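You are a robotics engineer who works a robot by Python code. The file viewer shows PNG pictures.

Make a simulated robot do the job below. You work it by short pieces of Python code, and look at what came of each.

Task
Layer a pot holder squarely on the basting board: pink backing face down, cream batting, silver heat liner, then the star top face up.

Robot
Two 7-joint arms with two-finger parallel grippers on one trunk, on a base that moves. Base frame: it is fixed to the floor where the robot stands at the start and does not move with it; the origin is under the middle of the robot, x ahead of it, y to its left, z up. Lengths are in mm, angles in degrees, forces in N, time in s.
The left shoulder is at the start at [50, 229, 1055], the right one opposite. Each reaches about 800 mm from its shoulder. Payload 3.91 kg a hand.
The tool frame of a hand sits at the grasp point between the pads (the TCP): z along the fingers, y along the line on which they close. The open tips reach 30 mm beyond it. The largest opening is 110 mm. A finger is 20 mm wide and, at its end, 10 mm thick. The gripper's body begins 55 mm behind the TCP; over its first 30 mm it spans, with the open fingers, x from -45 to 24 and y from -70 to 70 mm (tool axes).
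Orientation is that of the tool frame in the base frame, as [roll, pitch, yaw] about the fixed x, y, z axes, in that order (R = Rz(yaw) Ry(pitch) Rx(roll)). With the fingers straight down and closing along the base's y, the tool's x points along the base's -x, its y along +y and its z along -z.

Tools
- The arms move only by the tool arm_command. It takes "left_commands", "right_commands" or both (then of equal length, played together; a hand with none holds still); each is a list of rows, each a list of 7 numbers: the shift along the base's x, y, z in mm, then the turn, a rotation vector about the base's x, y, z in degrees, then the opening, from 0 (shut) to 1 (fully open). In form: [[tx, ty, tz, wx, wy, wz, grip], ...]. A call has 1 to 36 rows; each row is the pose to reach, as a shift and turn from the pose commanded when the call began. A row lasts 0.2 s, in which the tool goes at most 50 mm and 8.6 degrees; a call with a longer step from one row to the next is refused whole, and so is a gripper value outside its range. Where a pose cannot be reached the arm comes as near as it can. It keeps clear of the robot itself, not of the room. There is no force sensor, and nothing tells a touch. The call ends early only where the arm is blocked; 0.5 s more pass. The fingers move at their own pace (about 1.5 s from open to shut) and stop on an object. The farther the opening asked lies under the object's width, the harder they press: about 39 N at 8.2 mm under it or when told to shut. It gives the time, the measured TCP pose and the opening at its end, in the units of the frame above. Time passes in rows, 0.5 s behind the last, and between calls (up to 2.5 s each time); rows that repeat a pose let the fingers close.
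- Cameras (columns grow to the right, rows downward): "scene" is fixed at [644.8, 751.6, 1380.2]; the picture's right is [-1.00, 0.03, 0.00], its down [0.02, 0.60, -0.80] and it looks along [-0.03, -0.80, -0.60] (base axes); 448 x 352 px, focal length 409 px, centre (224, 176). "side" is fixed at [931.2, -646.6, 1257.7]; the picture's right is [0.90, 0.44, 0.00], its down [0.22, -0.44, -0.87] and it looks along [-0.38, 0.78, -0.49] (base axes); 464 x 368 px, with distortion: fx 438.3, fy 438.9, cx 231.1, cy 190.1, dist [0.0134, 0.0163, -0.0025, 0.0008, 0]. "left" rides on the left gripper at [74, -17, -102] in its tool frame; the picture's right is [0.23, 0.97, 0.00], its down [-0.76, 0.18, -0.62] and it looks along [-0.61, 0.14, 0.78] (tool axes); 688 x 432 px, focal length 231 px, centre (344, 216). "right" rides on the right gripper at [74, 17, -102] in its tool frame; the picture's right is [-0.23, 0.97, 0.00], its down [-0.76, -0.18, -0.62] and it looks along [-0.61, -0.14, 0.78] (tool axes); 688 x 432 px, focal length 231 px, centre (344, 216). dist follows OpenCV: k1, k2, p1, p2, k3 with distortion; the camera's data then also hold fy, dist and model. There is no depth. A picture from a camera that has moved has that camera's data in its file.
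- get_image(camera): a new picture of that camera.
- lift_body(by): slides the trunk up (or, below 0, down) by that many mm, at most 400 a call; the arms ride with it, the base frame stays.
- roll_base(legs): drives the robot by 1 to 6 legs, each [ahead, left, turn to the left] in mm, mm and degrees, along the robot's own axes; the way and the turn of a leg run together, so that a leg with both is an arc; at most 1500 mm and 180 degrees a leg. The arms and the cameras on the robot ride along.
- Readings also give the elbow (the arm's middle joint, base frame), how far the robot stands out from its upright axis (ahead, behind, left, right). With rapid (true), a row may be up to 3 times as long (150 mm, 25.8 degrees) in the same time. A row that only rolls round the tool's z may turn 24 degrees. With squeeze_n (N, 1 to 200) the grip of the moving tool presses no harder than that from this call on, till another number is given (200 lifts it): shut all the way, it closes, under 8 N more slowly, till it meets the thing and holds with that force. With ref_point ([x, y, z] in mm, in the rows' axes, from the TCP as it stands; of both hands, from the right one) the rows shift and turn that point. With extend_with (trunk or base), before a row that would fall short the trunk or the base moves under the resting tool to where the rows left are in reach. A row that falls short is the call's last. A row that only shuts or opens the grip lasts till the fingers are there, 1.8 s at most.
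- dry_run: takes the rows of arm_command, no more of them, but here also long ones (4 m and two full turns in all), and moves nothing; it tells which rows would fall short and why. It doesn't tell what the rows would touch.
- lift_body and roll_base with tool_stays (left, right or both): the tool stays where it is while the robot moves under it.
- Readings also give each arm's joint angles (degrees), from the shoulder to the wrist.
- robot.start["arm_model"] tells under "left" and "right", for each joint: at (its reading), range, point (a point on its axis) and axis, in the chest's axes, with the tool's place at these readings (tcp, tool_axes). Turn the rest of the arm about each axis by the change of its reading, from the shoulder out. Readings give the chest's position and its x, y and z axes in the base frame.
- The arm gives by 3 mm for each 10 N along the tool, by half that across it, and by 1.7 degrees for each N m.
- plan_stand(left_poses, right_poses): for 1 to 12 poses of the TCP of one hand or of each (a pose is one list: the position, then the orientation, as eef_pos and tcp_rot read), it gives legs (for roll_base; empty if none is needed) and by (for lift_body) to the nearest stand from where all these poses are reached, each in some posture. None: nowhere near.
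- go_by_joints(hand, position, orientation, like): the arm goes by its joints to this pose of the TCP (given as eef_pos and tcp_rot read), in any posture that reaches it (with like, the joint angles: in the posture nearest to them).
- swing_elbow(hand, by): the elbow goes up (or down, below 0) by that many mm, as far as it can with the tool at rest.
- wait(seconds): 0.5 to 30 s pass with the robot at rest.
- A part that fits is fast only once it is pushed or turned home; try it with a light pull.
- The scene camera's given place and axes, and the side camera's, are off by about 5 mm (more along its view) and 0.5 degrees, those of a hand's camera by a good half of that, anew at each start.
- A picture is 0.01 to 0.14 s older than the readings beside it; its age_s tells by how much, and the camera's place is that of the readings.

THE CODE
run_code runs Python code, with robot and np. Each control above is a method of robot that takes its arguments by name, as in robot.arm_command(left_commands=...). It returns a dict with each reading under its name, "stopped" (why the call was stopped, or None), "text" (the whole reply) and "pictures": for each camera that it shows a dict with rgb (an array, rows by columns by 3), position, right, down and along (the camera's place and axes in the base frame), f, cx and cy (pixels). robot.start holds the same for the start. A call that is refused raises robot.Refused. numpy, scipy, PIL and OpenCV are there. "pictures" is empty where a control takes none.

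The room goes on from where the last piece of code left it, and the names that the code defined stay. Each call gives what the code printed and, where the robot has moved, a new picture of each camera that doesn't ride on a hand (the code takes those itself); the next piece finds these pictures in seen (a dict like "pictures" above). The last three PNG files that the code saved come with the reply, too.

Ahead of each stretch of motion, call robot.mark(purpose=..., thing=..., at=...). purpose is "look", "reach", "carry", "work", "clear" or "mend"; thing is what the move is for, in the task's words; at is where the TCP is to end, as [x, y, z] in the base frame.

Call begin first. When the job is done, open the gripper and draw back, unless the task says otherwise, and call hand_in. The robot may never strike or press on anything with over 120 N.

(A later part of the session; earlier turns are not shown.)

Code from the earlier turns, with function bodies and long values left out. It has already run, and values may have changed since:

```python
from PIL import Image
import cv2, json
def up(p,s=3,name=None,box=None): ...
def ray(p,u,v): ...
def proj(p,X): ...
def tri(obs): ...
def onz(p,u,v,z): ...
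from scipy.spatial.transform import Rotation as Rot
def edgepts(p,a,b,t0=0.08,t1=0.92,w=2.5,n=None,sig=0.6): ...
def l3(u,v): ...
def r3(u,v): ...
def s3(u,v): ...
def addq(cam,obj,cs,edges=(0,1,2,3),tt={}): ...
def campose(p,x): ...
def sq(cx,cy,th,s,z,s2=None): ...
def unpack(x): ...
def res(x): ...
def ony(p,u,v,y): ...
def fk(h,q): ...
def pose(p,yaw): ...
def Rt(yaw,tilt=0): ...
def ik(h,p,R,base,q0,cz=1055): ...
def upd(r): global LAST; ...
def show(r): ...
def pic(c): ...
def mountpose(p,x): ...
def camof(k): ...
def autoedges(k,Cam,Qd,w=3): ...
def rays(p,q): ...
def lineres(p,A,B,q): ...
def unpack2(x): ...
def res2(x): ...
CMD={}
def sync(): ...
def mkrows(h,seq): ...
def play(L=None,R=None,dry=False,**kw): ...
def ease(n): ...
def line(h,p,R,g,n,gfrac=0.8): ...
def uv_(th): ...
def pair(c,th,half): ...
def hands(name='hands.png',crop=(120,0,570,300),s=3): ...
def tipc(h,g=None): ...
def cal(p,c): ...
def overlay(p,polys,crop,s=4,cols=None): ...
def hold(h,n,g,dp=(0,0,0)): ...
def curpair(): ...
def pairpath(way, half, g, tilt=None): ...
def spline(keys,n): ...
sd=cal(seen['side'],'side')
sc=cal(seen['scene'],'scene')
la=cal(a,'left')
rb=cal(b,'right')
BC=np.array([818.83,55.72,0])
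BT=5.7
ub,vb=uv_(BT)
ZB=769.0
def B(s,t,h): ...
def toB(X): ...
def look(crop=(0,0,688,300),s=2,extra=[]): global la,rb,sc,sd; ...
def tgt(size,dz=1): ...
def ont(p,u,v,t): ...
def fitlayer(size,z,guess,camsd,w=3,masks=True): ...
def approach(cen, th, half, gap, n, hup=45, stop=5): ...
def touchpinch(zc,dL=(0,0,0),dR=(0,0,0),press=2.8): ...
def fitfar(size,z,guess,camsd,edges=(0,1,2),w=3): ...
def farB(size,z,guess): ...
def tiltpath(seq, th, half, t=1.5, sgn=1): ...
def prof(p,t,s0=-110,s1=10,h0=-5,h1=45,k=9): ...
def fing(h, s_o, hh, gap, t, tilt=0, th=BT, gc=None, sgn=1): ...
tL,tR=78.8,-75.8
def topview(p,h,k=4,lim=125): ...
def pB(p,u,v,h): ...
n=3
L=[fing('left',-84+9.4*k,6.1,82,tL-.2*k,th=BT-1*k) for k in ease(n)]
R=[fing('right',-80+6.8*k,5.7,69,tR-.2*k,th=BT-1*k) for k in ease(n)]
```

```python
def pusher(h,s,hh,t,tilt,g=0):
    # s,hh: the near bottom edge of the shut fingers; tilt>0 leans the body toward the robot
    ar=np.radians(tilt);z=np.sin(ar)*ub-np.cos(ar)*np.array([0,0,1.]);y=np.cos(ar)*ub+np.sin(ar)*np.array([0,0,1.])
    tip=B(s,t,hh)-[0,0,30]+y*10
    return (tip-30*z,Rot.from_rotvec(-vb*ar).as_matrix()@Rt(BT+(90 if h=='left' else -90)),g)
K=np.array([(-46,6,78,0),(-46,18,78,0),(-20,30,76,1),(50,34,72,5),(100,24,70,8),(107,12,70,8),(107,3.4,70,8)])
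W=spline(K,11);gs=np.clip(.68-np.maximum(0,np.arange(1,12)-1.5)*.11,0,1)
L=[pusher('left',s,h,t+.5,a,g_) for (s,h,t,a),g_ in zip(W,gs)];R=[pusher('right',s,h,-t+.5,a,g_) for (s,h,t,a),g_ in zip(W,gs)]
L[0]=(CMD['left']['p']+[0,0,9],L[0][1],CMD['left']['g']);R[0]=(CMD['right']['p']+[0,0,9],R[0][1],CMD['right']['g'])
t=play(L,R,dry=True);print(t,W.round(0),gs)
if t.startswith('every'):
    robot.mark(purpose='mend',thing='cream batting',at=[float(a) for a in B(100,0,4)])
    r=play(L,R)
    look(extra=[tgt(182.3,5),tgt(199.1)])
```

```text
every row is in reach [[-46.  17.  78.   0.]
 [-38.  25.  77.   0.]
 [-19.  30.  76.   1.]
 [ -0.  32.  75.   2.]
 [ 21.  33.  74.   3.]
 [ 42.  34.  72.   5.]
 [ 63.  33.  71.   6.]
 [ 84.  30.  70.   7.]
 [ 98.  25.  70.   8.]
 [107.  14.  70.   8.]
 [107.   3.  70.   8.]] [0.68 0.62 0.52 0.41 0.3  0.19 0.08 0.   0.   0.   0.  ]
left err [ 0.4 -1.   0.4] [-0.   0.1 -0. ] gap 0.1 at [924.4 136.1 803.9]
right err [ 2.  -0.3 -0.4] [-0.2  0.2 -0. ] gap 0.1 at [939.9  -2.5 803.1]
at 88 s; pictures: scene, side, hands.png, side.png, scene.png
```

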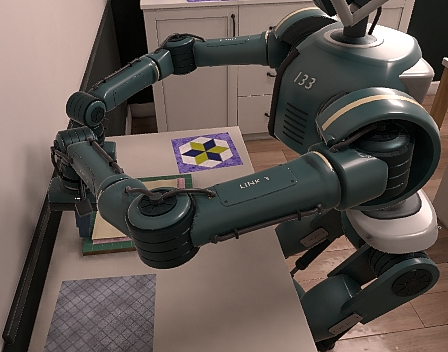

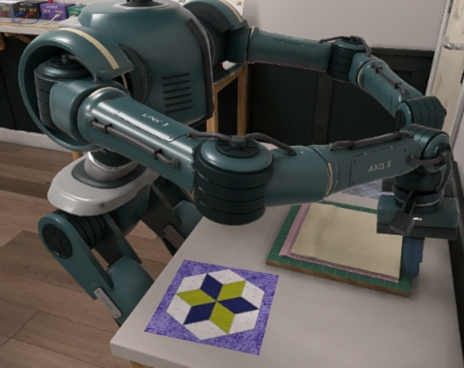

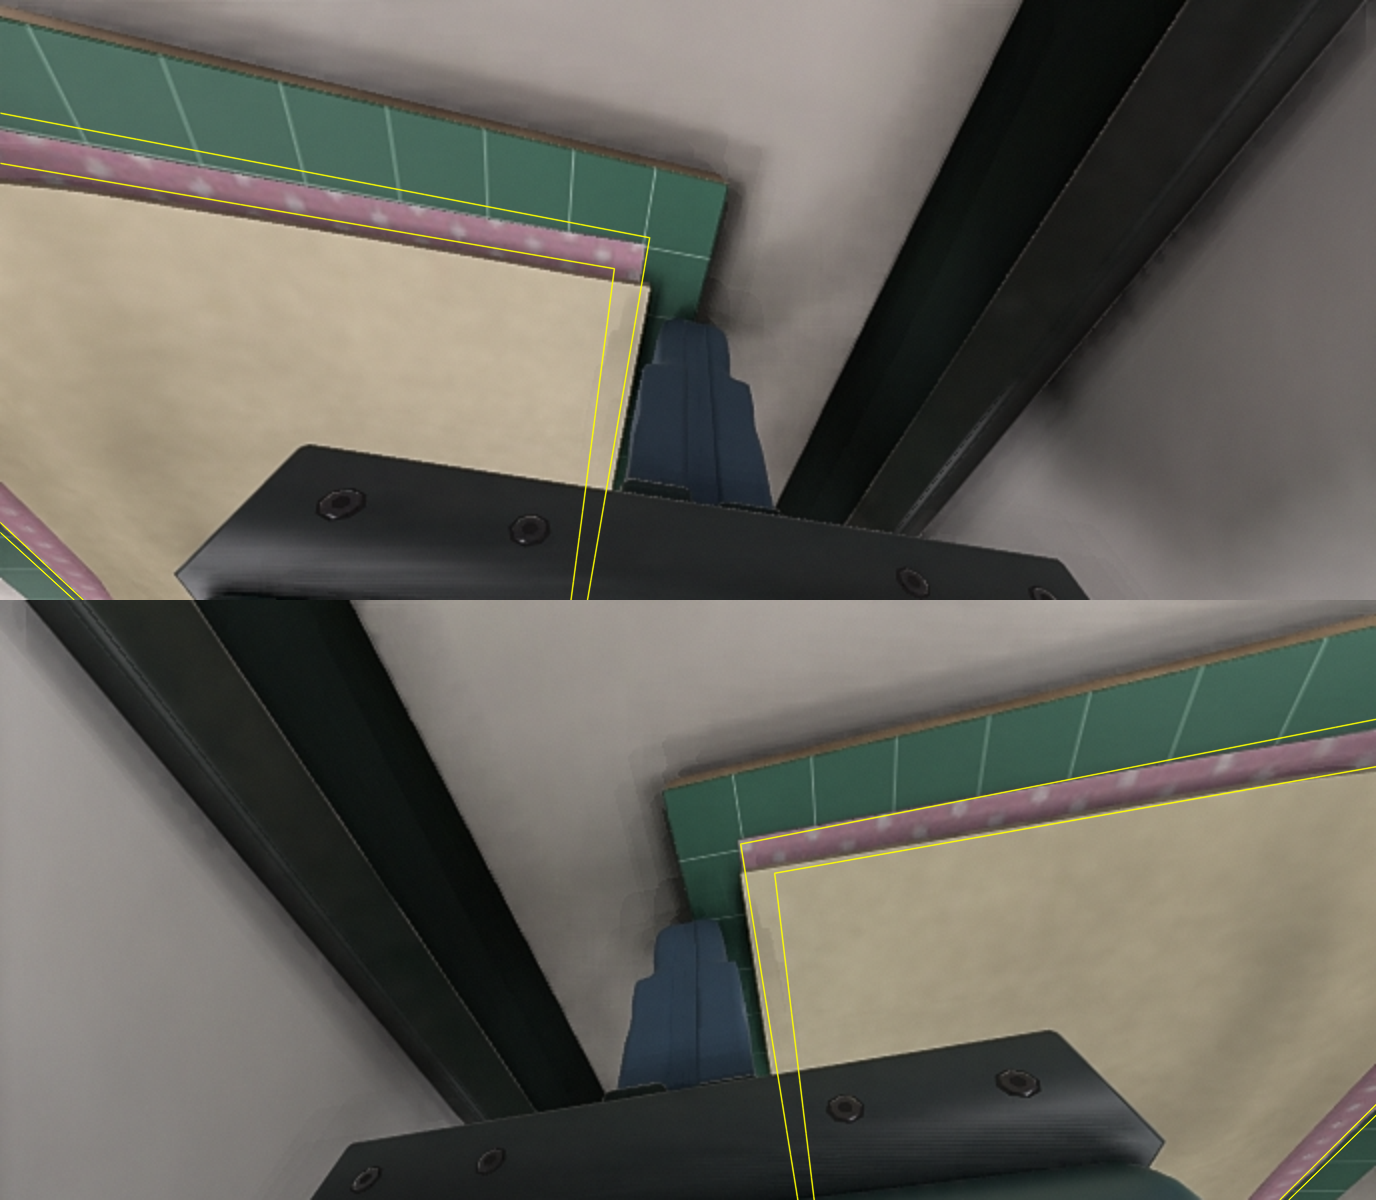

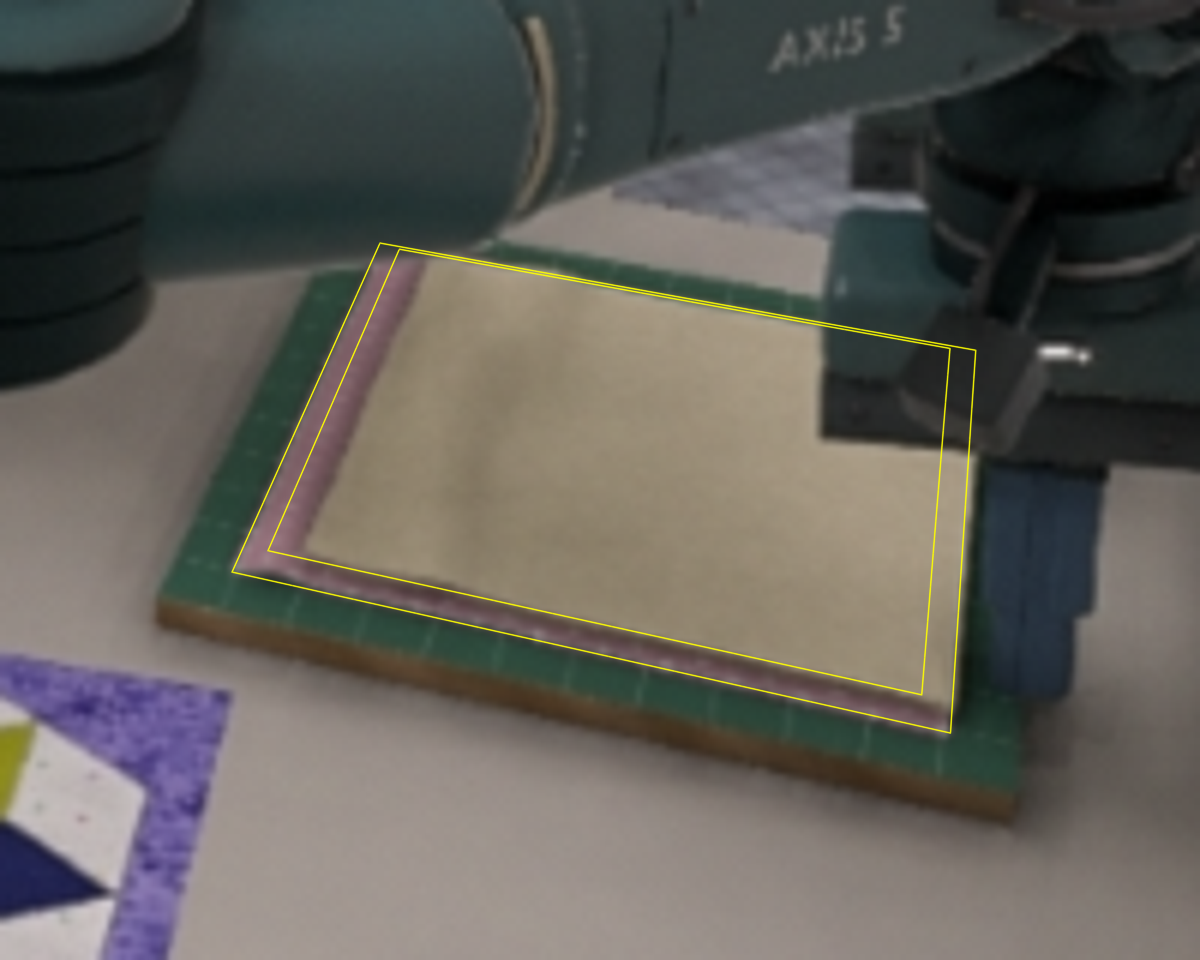

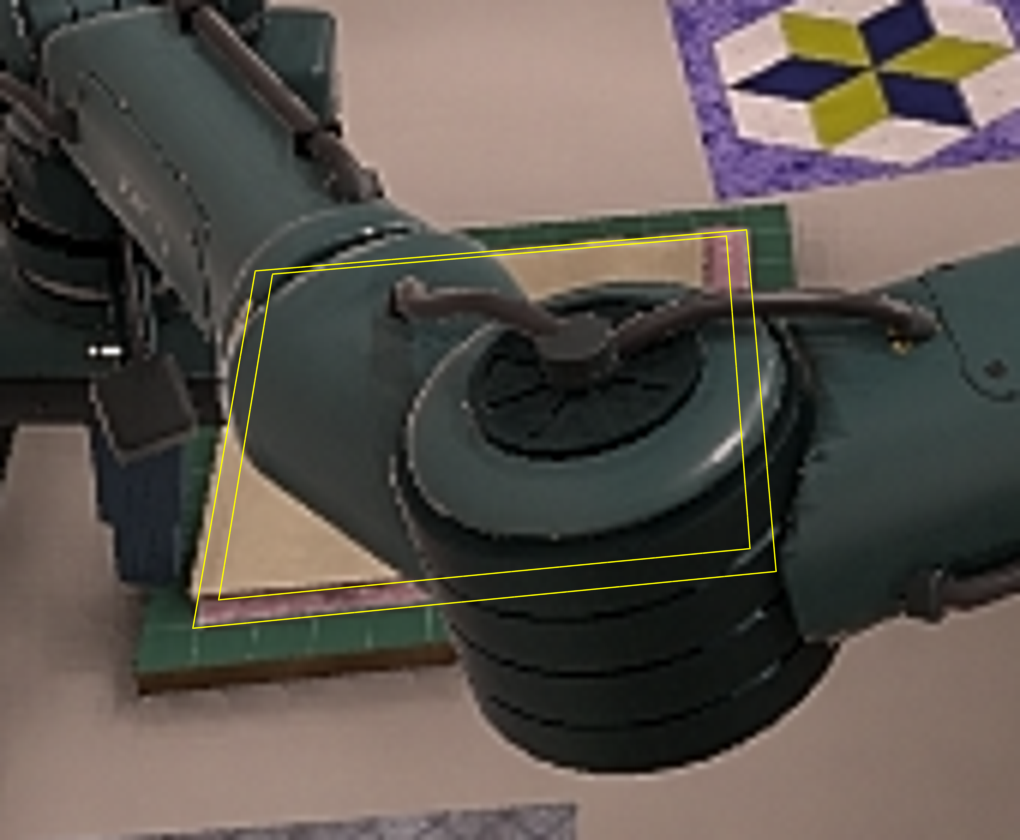

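```python
L=[pusher('left',107-17.5*k,3.7,70.5,8) for k in ease(5)];R=[pusher('right',107-17.5*k,3.9,-69.5,8) for k in ease(5)]
r=play(L,R)
look(extra=[tgt(182.3,5),tgt(199.1)])
```

```text
left err [ 0.5 -0.   0.6] [-0.   0.1 -0. ] gap 0.1 at [907.1 135.3 804.4]
right err [ 2.1 -0.3  1.4] [-0.2  0.2 -0. ] gap 0.1 at [922.6  -4.3 805.4]
at 89 s; pictures: scene, side, hands.png, side.png, scene.png
```

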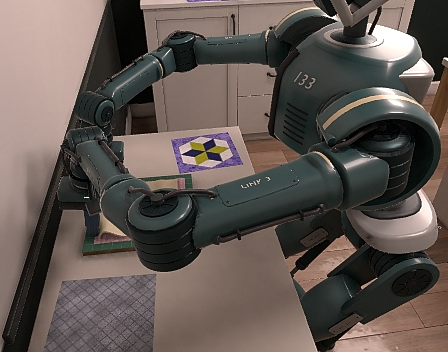

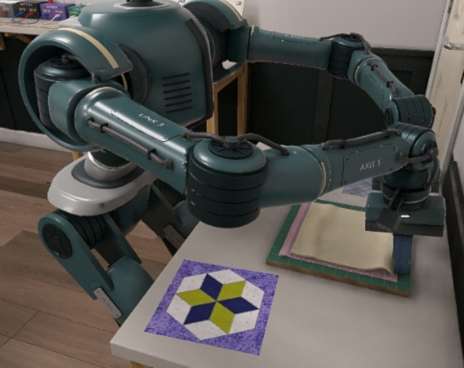

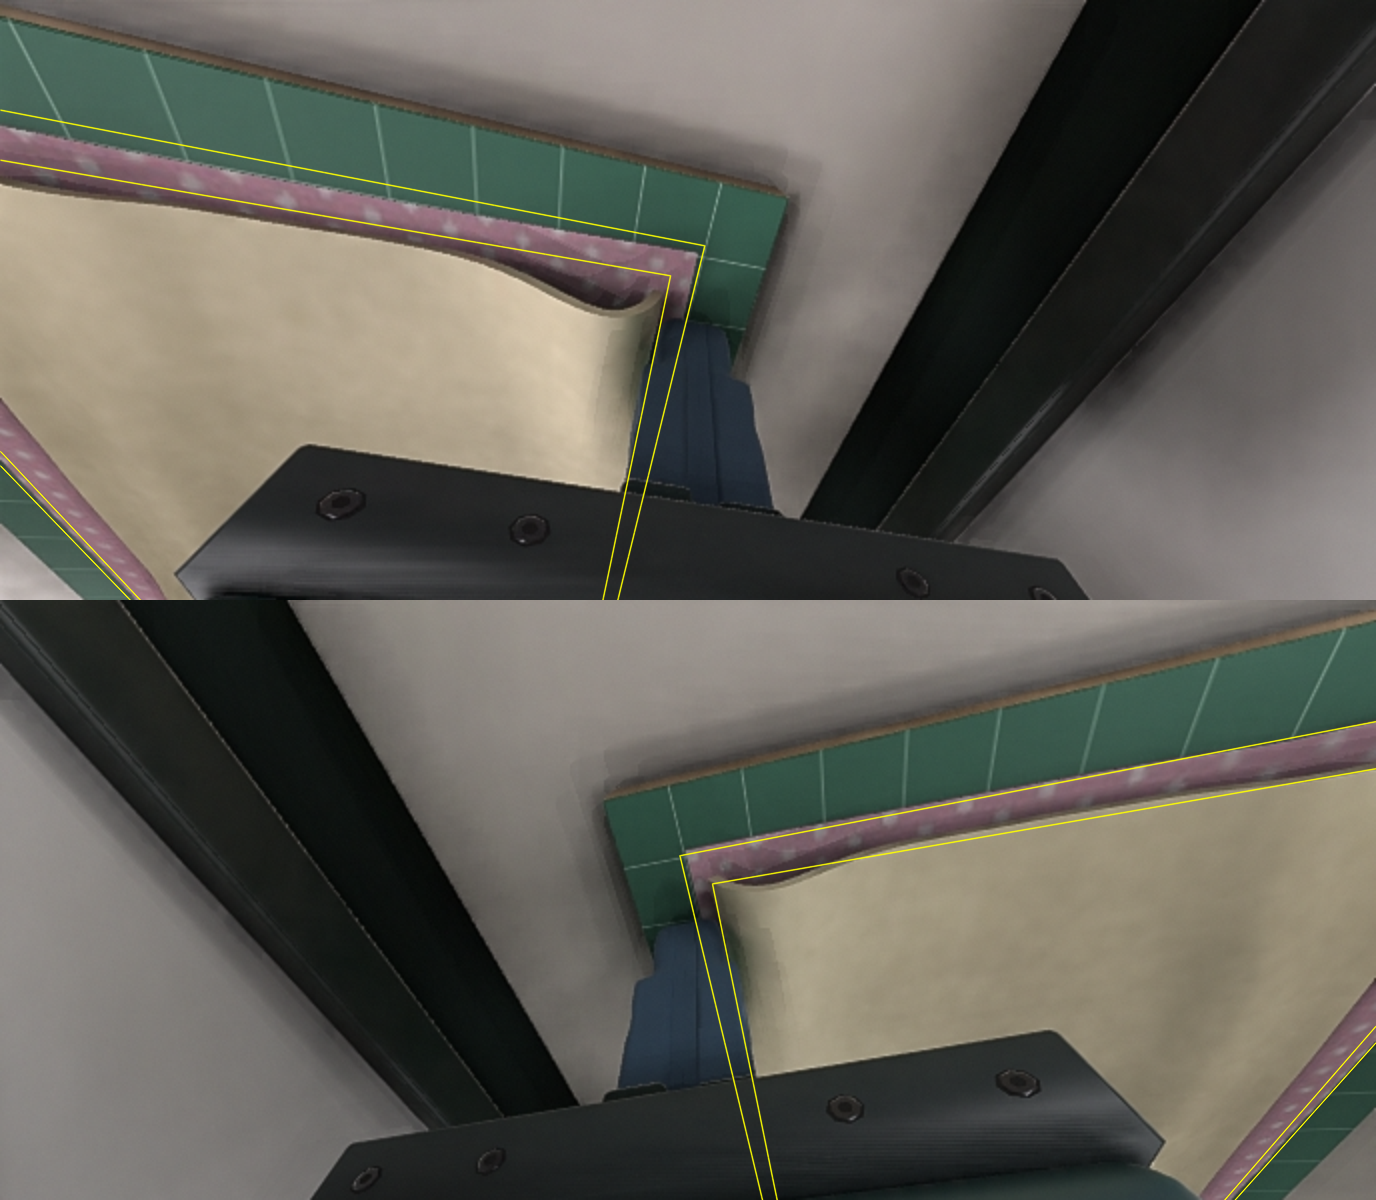

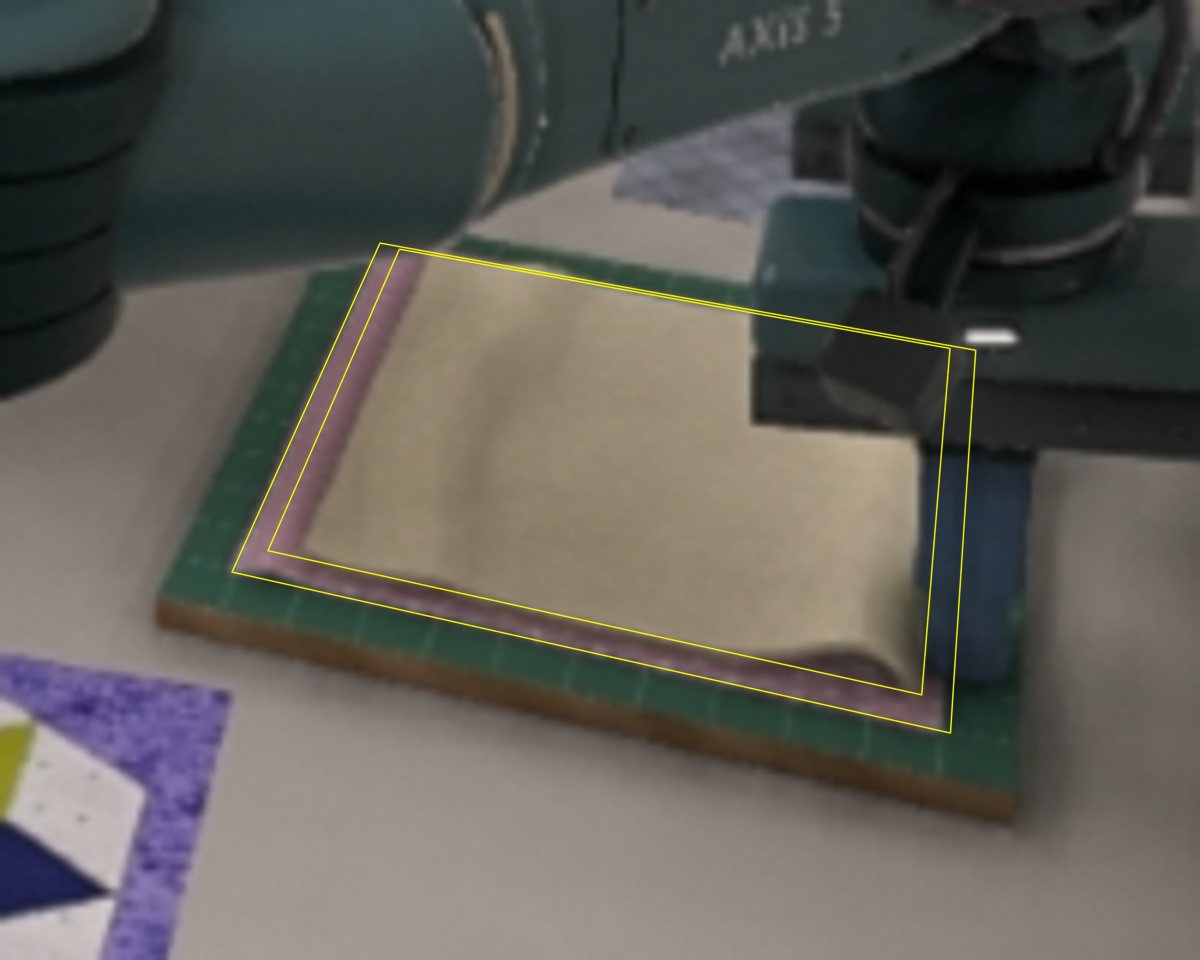

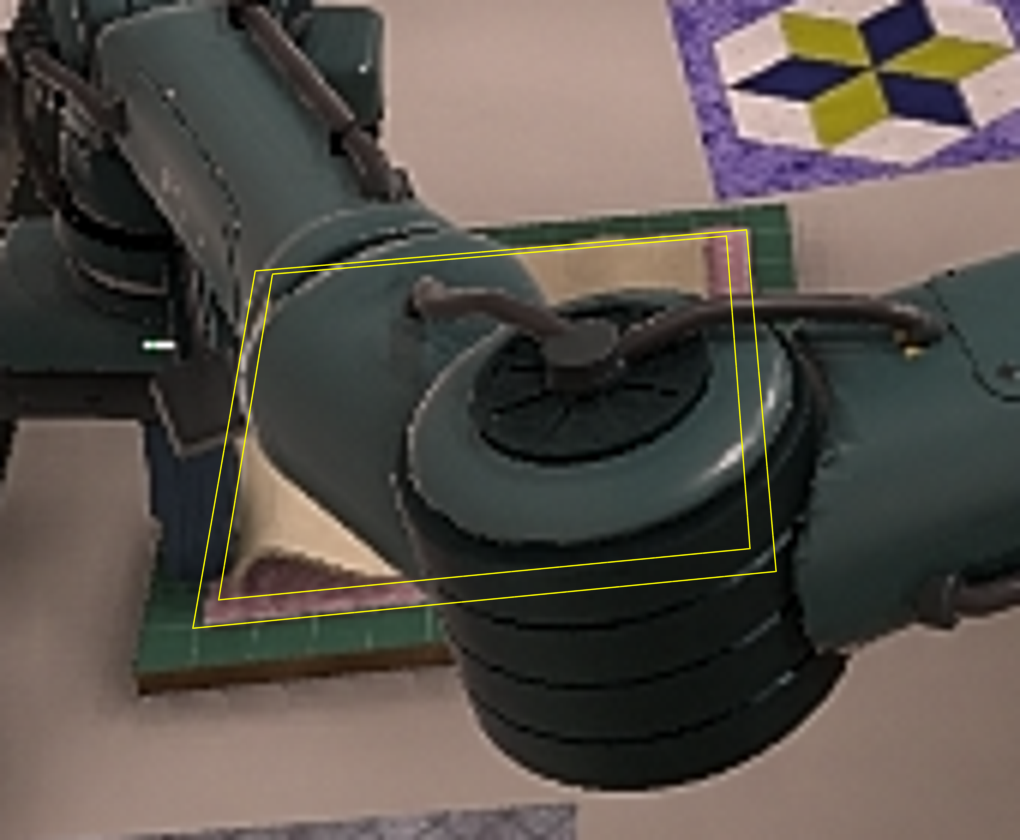

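```python
KL=np.array([(89.5,3.7,70.5,8),(93,4.2,70.5,8),(96,5,62,8),(97,5,35,8),(96,4.2,6,8),(92,3.7,2,8),(89.5,3.5,2,8),(89.5,1.0,2,8)])
rowsL=[KL[1],(95,5,69,8),(96,5,66,8),(96.5,5,60,8),(97,5,50,8),(97,5,38,8),(97,5,25,8),(96.5,4.6,13,8),(95.5,4.2,4,8),(92,3.8,2,8),(89.5,3.5,2,8),(89.5,1.0,2,8)]
KR=np.array([(89.5,3.9,-69.5,8),(93,14,-69.5,8),(80,34,-74,7),(20,40,-78,4),(-50,34,-58,1),(-76,20,-10,0),(-78,6.0,-2,0)])
WR=spline(KR,12);WR[0]=(93,15,-69.5,8);WR[1]=(83,33,-73,7)
L=[pusher('left',*w) for w in rowsL];R=[pusher('right',*w) for w in WR]
print(WR.round(0))
t=play(L,R,dry=True);print(t)
if t.startswith('every'):
    robot.mark(purpose='mend',thing='cream batting',at=[float(a) for a in B(-79,0,7)])
    r=play(L,R)
    look(extra=[tgt(182.3,5),tgt(199.1)])
```

```text
[[ 93.  15. -70.   8.]
 [ 83.  33. -73.   7.]
 [ 69.  36. -75.   6.]
 [ 46.  39. -77.   5.]
 [ 20.  40. -78.   4.]
 [ -6.  39. -75.   3.]
 [-32.  37. -67.   2.]
 [-51.  34. -57.   1.]
 [-64.  30. -40.   0.]
 [-73.  25. -20.   0.]
 [-77.  18.  -8.   0.]
 [-78.   6.  -2.   0.]]
every row is in reach
left err [ 0.5 -1.4  3.4] [-0.1 -0.   0. ] gap 0.1 at [913.9  65.8 804.5]
right err [1.7 1.  0.8] [-0.1  0.1 -0.1] gap 0.1 at [753.1  48.  805.8]
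at 92 s; pictures: scene, side, hands.png, side.png, scene.png
```

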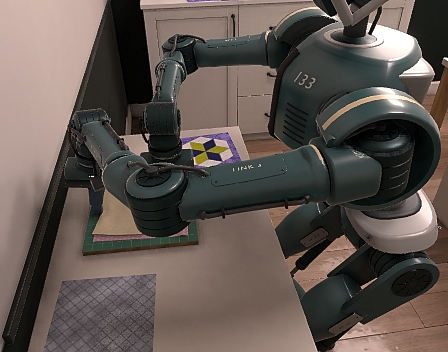

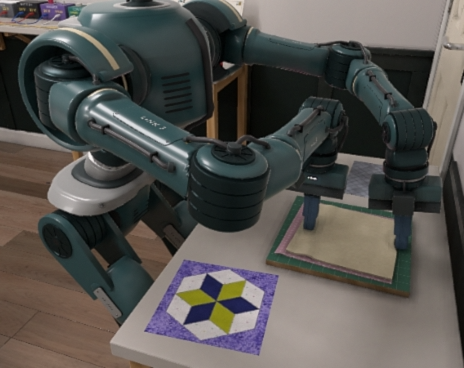

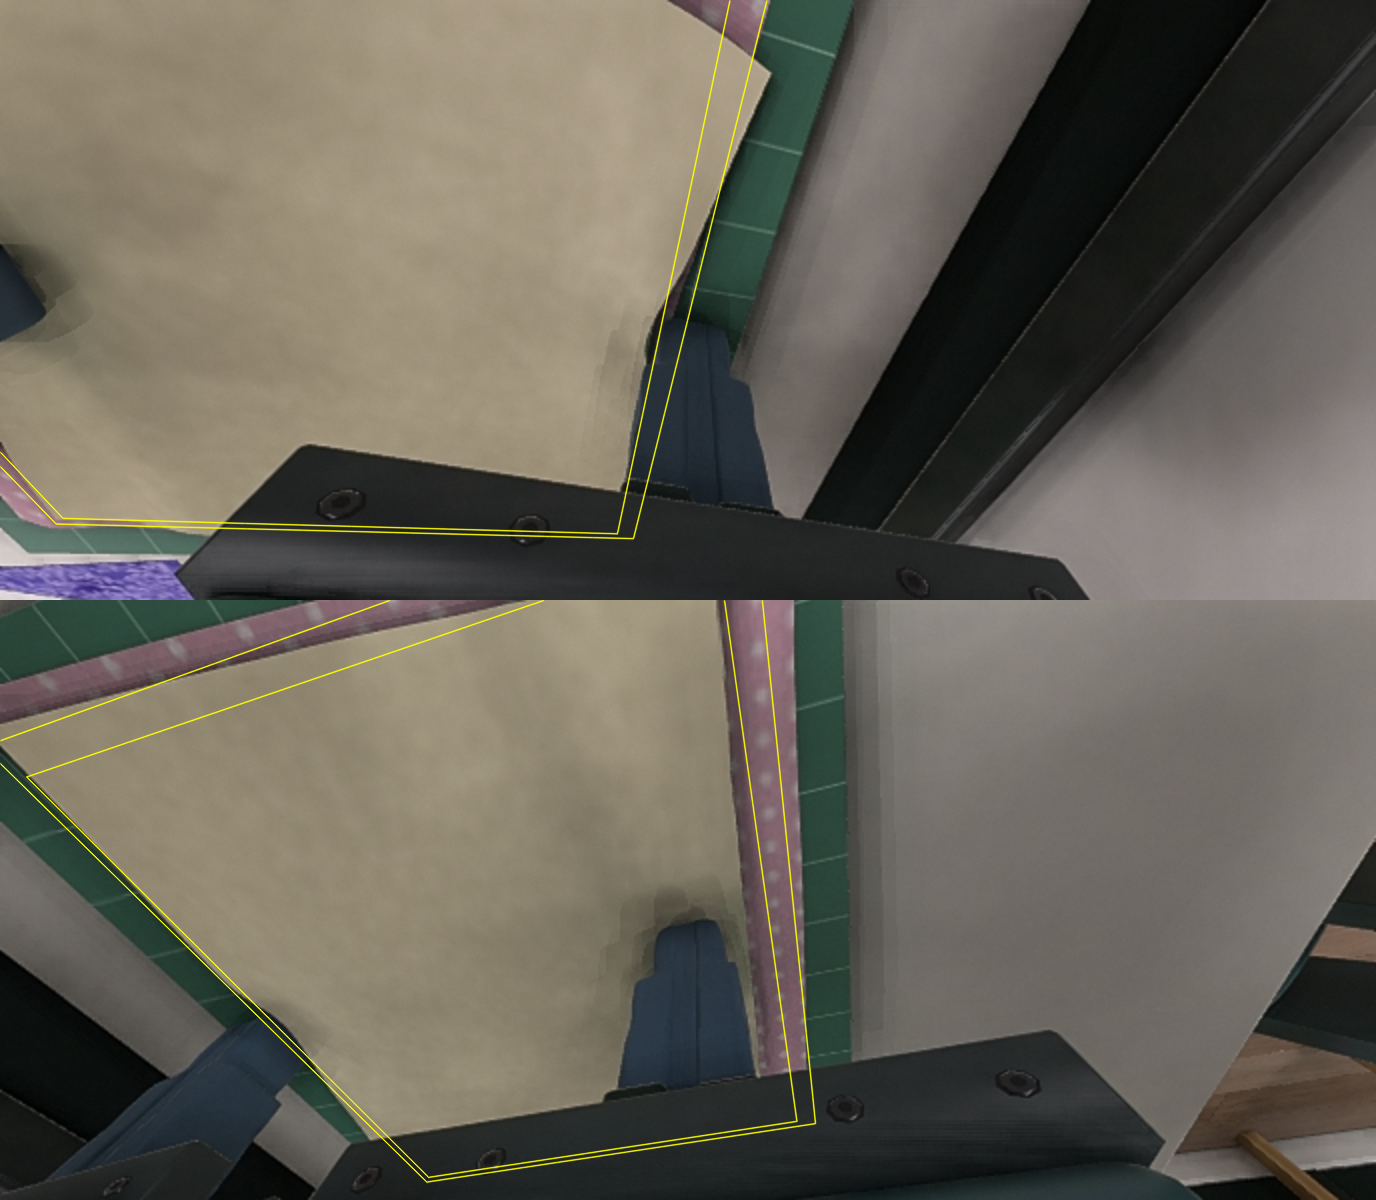

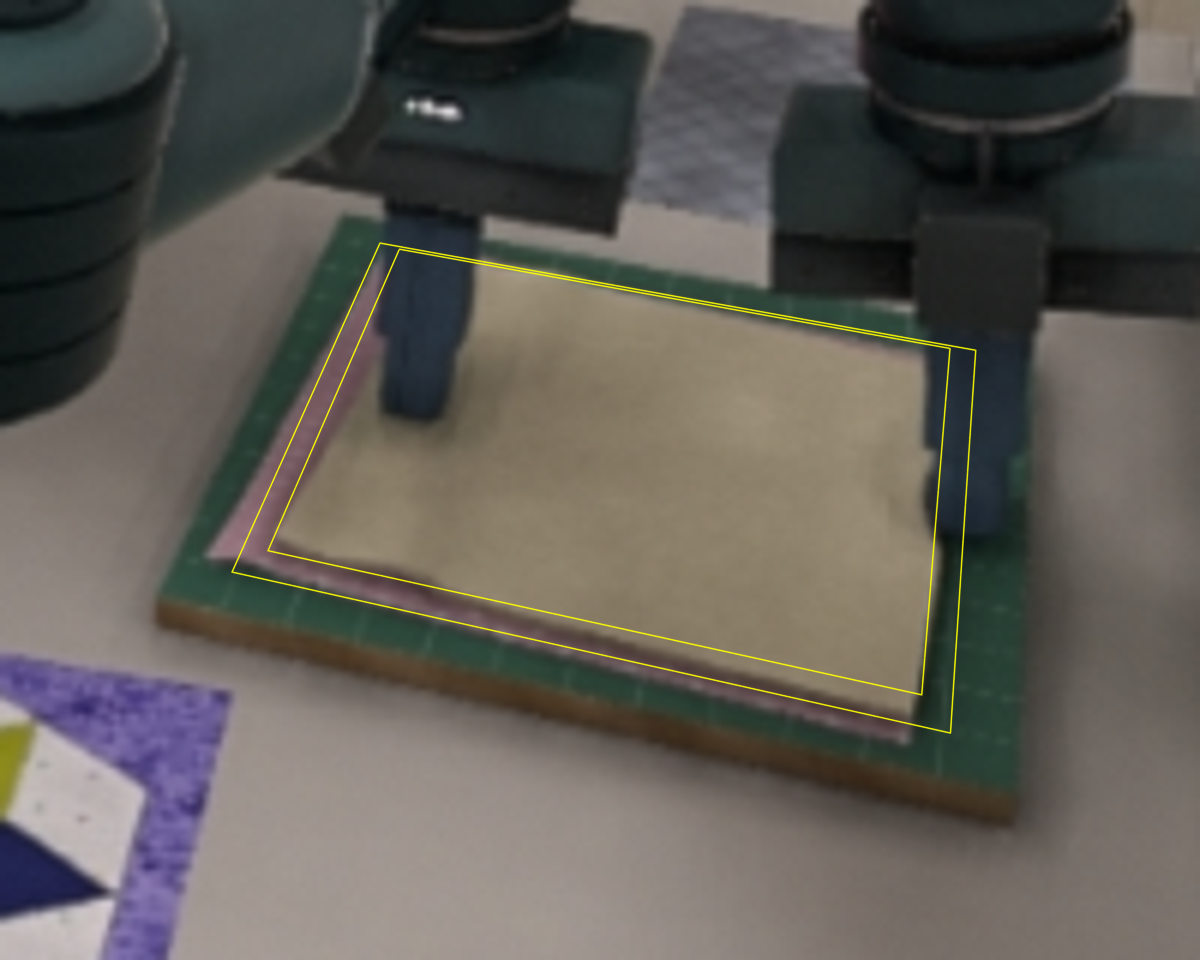

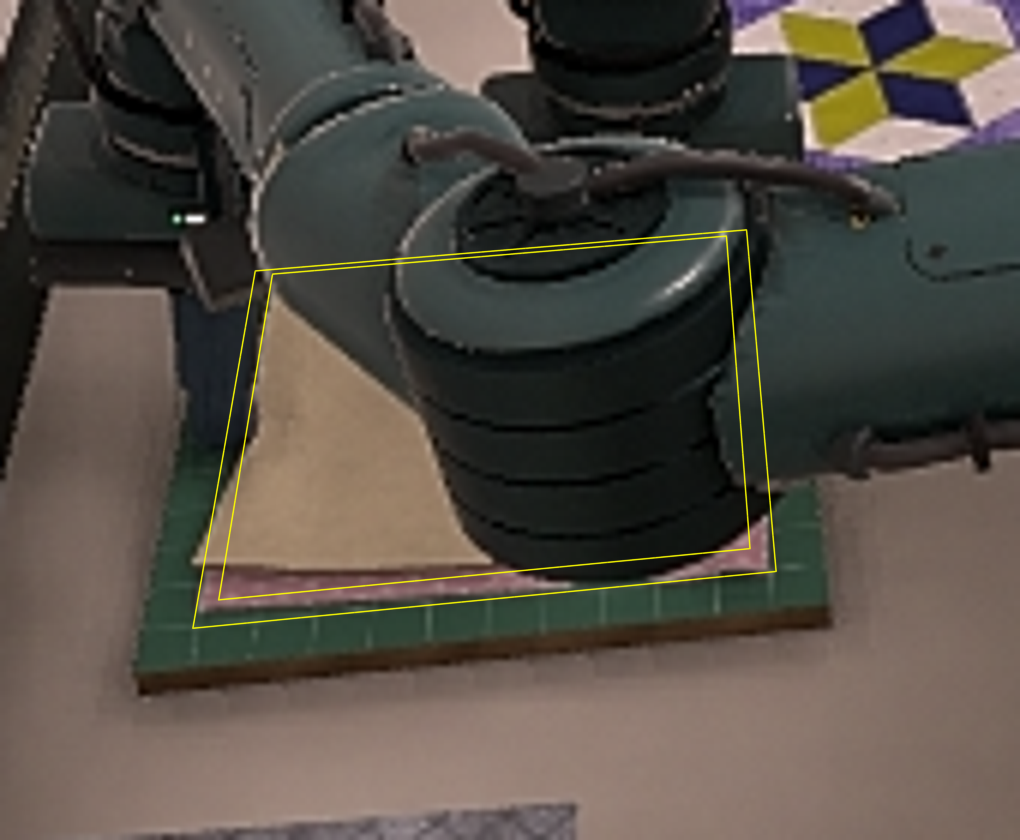

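```python
Image.fromarray(np.vstack([overlay(la,[],(290,100,400,210),6),overlay(rb,[],(80,170,190,280),6)])).save('o.png')
print('side pink nr',pB(sd,240+205/6,160+557/6,1.5),'fr',pB(sd,240+908/6,160+745/6,.8),'cream nr',pB(sd,240+276/6,160+541/6,6),'fr',pB(sd,240+913/6,160+712/6,5.2))
print('scene pink fl',pB(sc,60+199/6,140+610/6,.8),'nl',pB(sc,60+767/6,140+568/6,1.5),'cream fl',toB(tri([(sc,60+192/6,140+562/6),(la,771/2,73/2)])[0]))
Image.fromarray(np.hstack([topview(sd,1,3),topview(la,1,3)])).save('a.png')
```

```text
side pink nr [-108.8  -96. ] fr [  89.2 -108.2] cream nr [-89.9 -87. ] fr [ 89.2 -99.5]
scene pink fl [98.6 90.8] nl [-96.5  97.9] cream fl [102.81  71.64   5.57]
at 92 s; pictures: o.png, a.png
```

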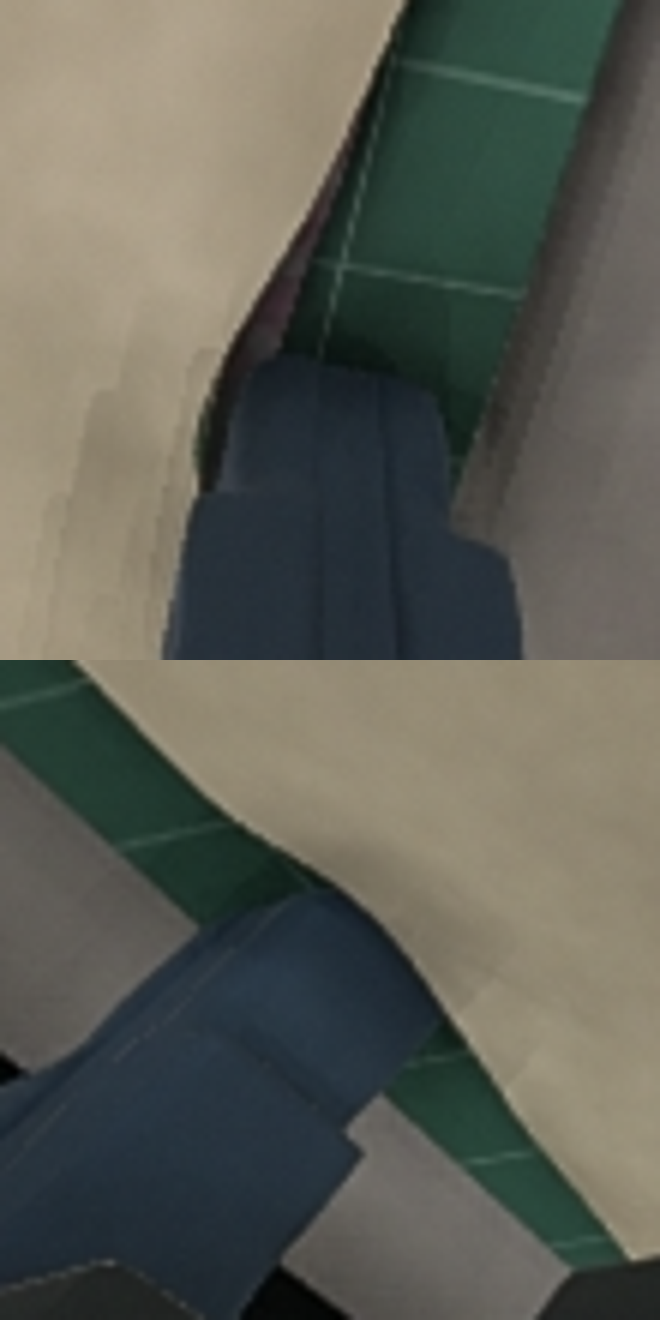

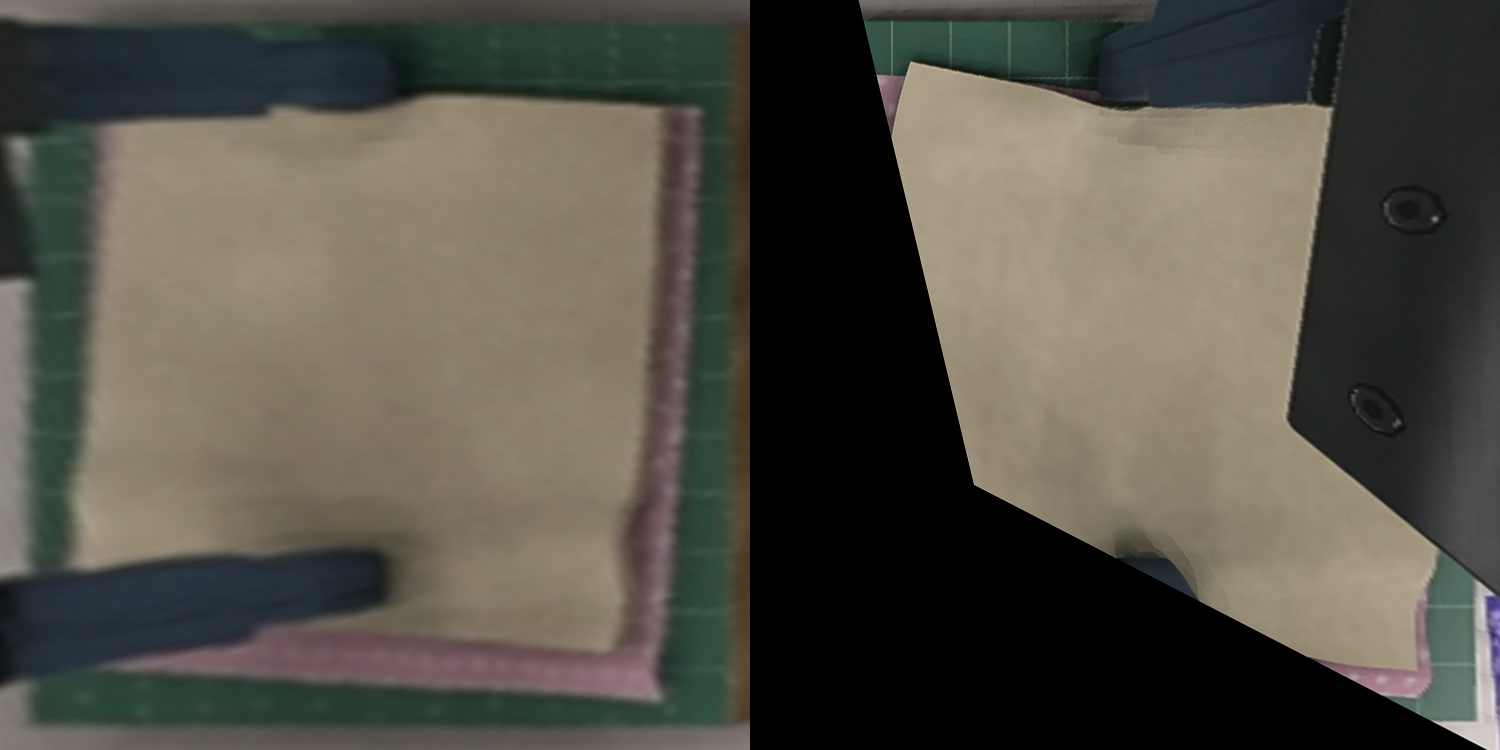

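```python
R=[pusher('right',-78,5.0,-2,0)]+[pusher('right',-78-11*k,5.0,-2+.6*k,0) for k in ease(4)]
r=play(None,R)
look(extra=[tgt(182.3,5),tgt(199.1)])
Image.fromarray(np.hstack([topview(sd,1,3),topview(sc,1,3)])).save('scene.png')
```

```text
right err [1.4 0.3 2.4] [ 0.  -0.  -0.1] gap 0.1 at [741.8  46.8 806.4]
at 93 s; pictures: scene, side, hands.png, side.png, scene.png
```

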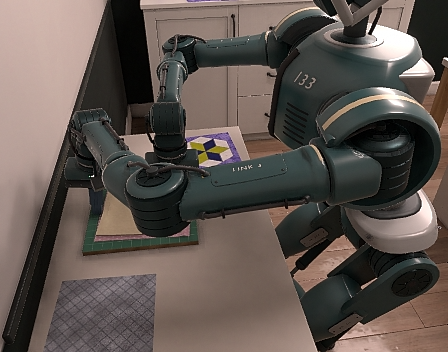

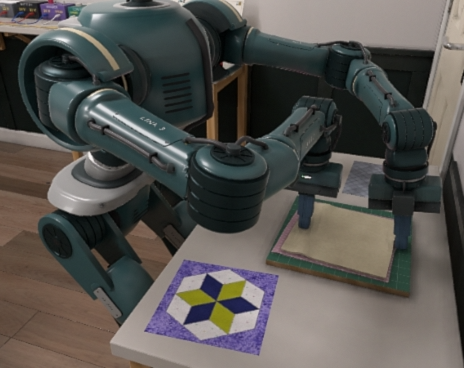

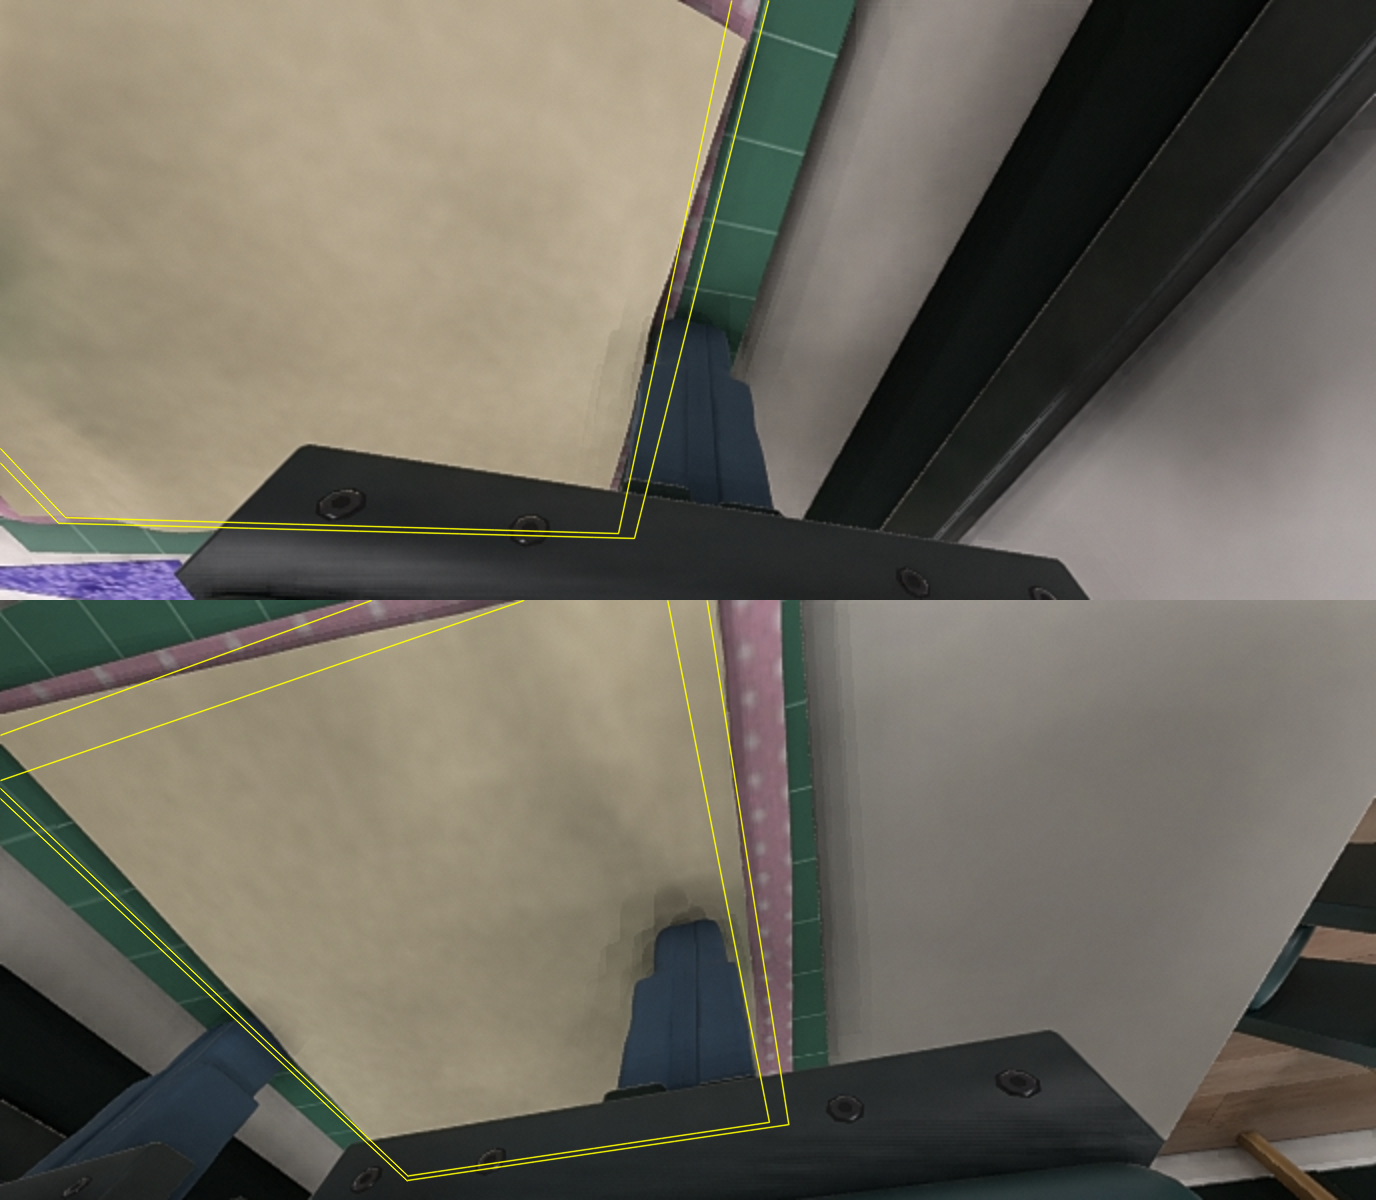

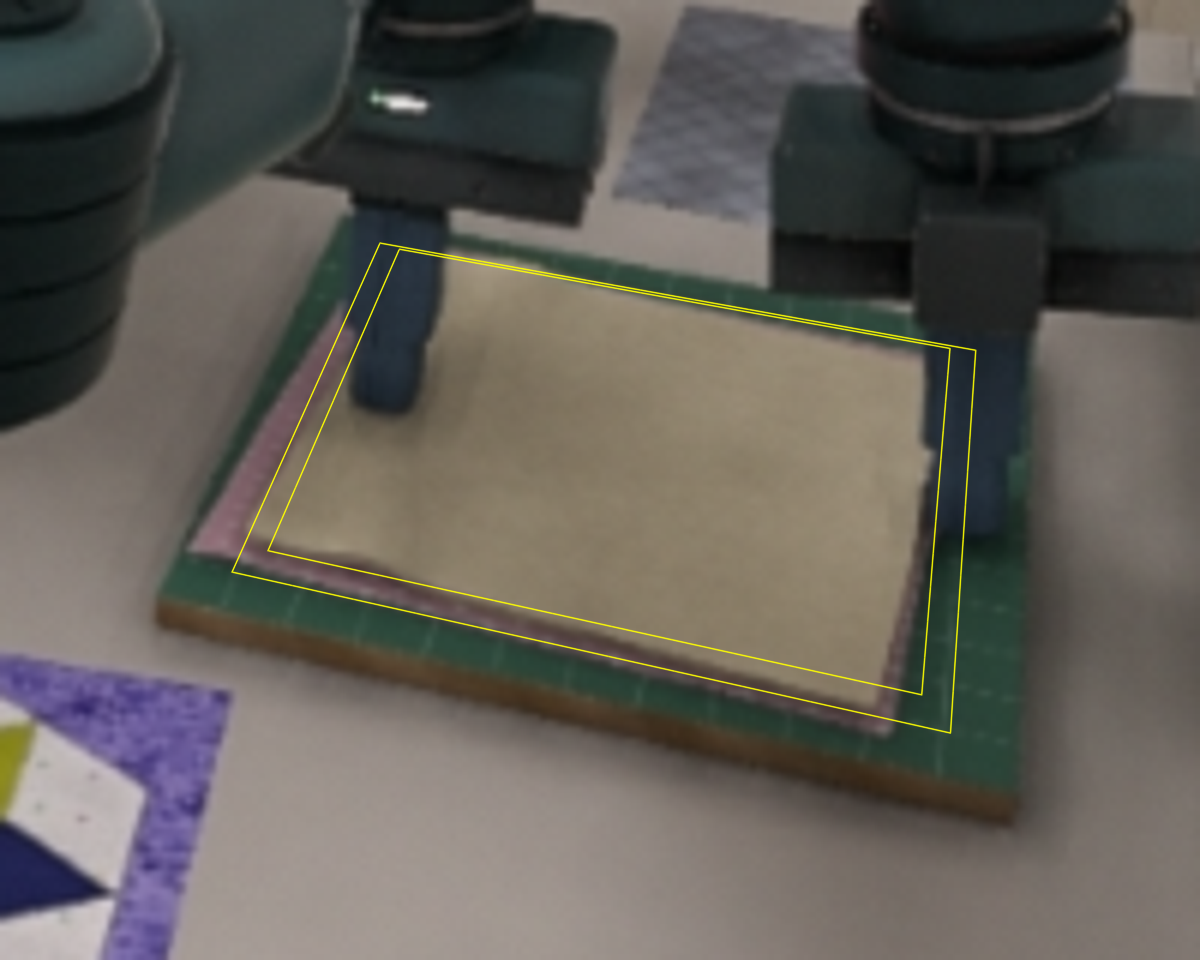

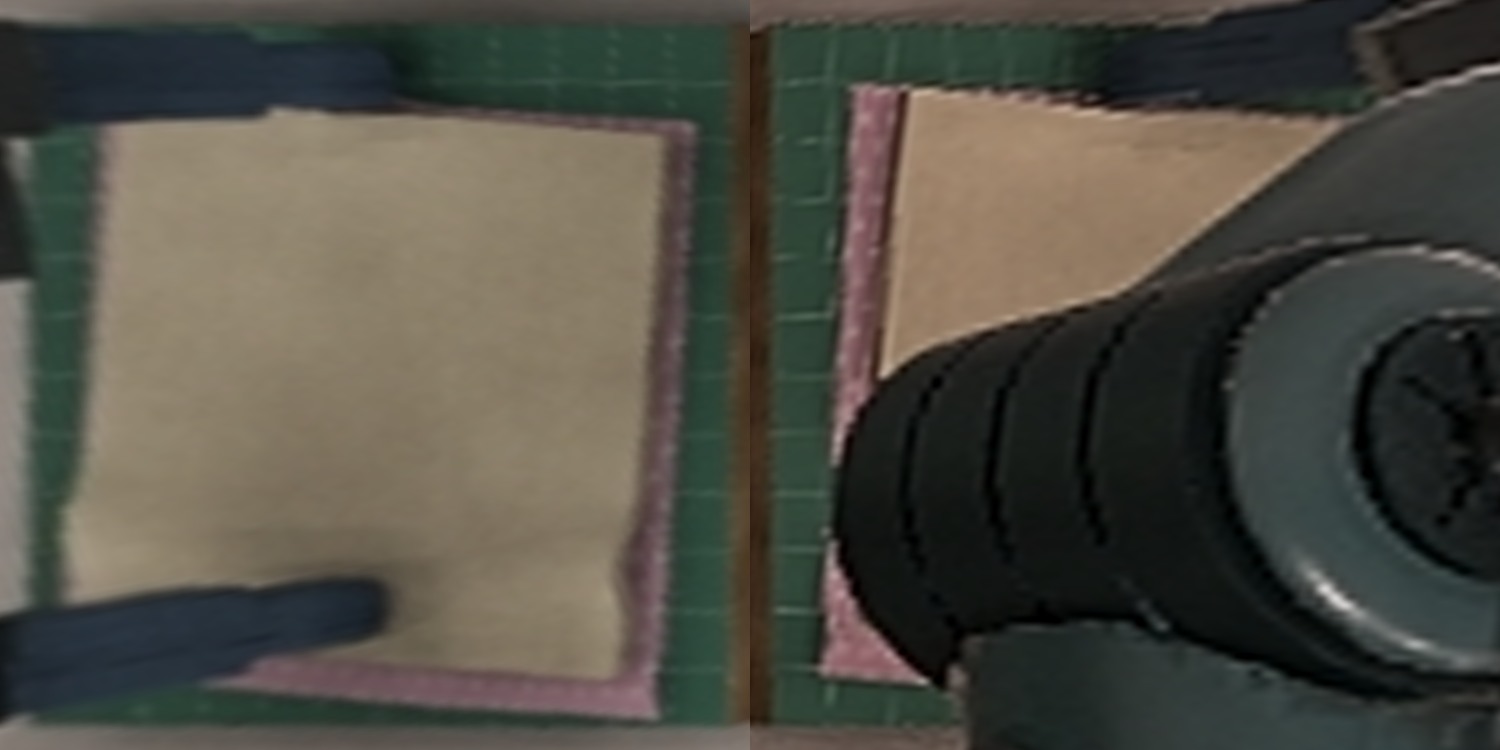

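```python
L=[pusher('left',*w) for w in[(89.5,5.0,2,8),(86,5.2,2,8),(82.5,5.2,2,8),(82.5,3,2,8)]+[(82.5,0.5,2,8)]*4]
R=[pusher('right',-89,5.4,-1.4,0)]*5+[pusher('right',-89-5.5*k,5.4,-1.4+1.0*k,0) for k in ease(3)]
r=play(L,R)
look(extra=[tgt(182.3,5),tgt(199.1)])
Image.fromarray(np.hstack([topview(sd,1,3),topview(sc,1,3)])).save('scene.png')
```

```text
left err [ 0.8 -2.1  3.8] [-0.1  0.1 -0. ] gap 0.1 at [907.2  64.4 804.4]
right err [3.2 0.8 2. ] [-0.1 -0.  -0.2] gap 0.1 at [738.   47.7 806.4]
at 95 s; pictures: scene, side, hands.png, side.png, scene.png
```

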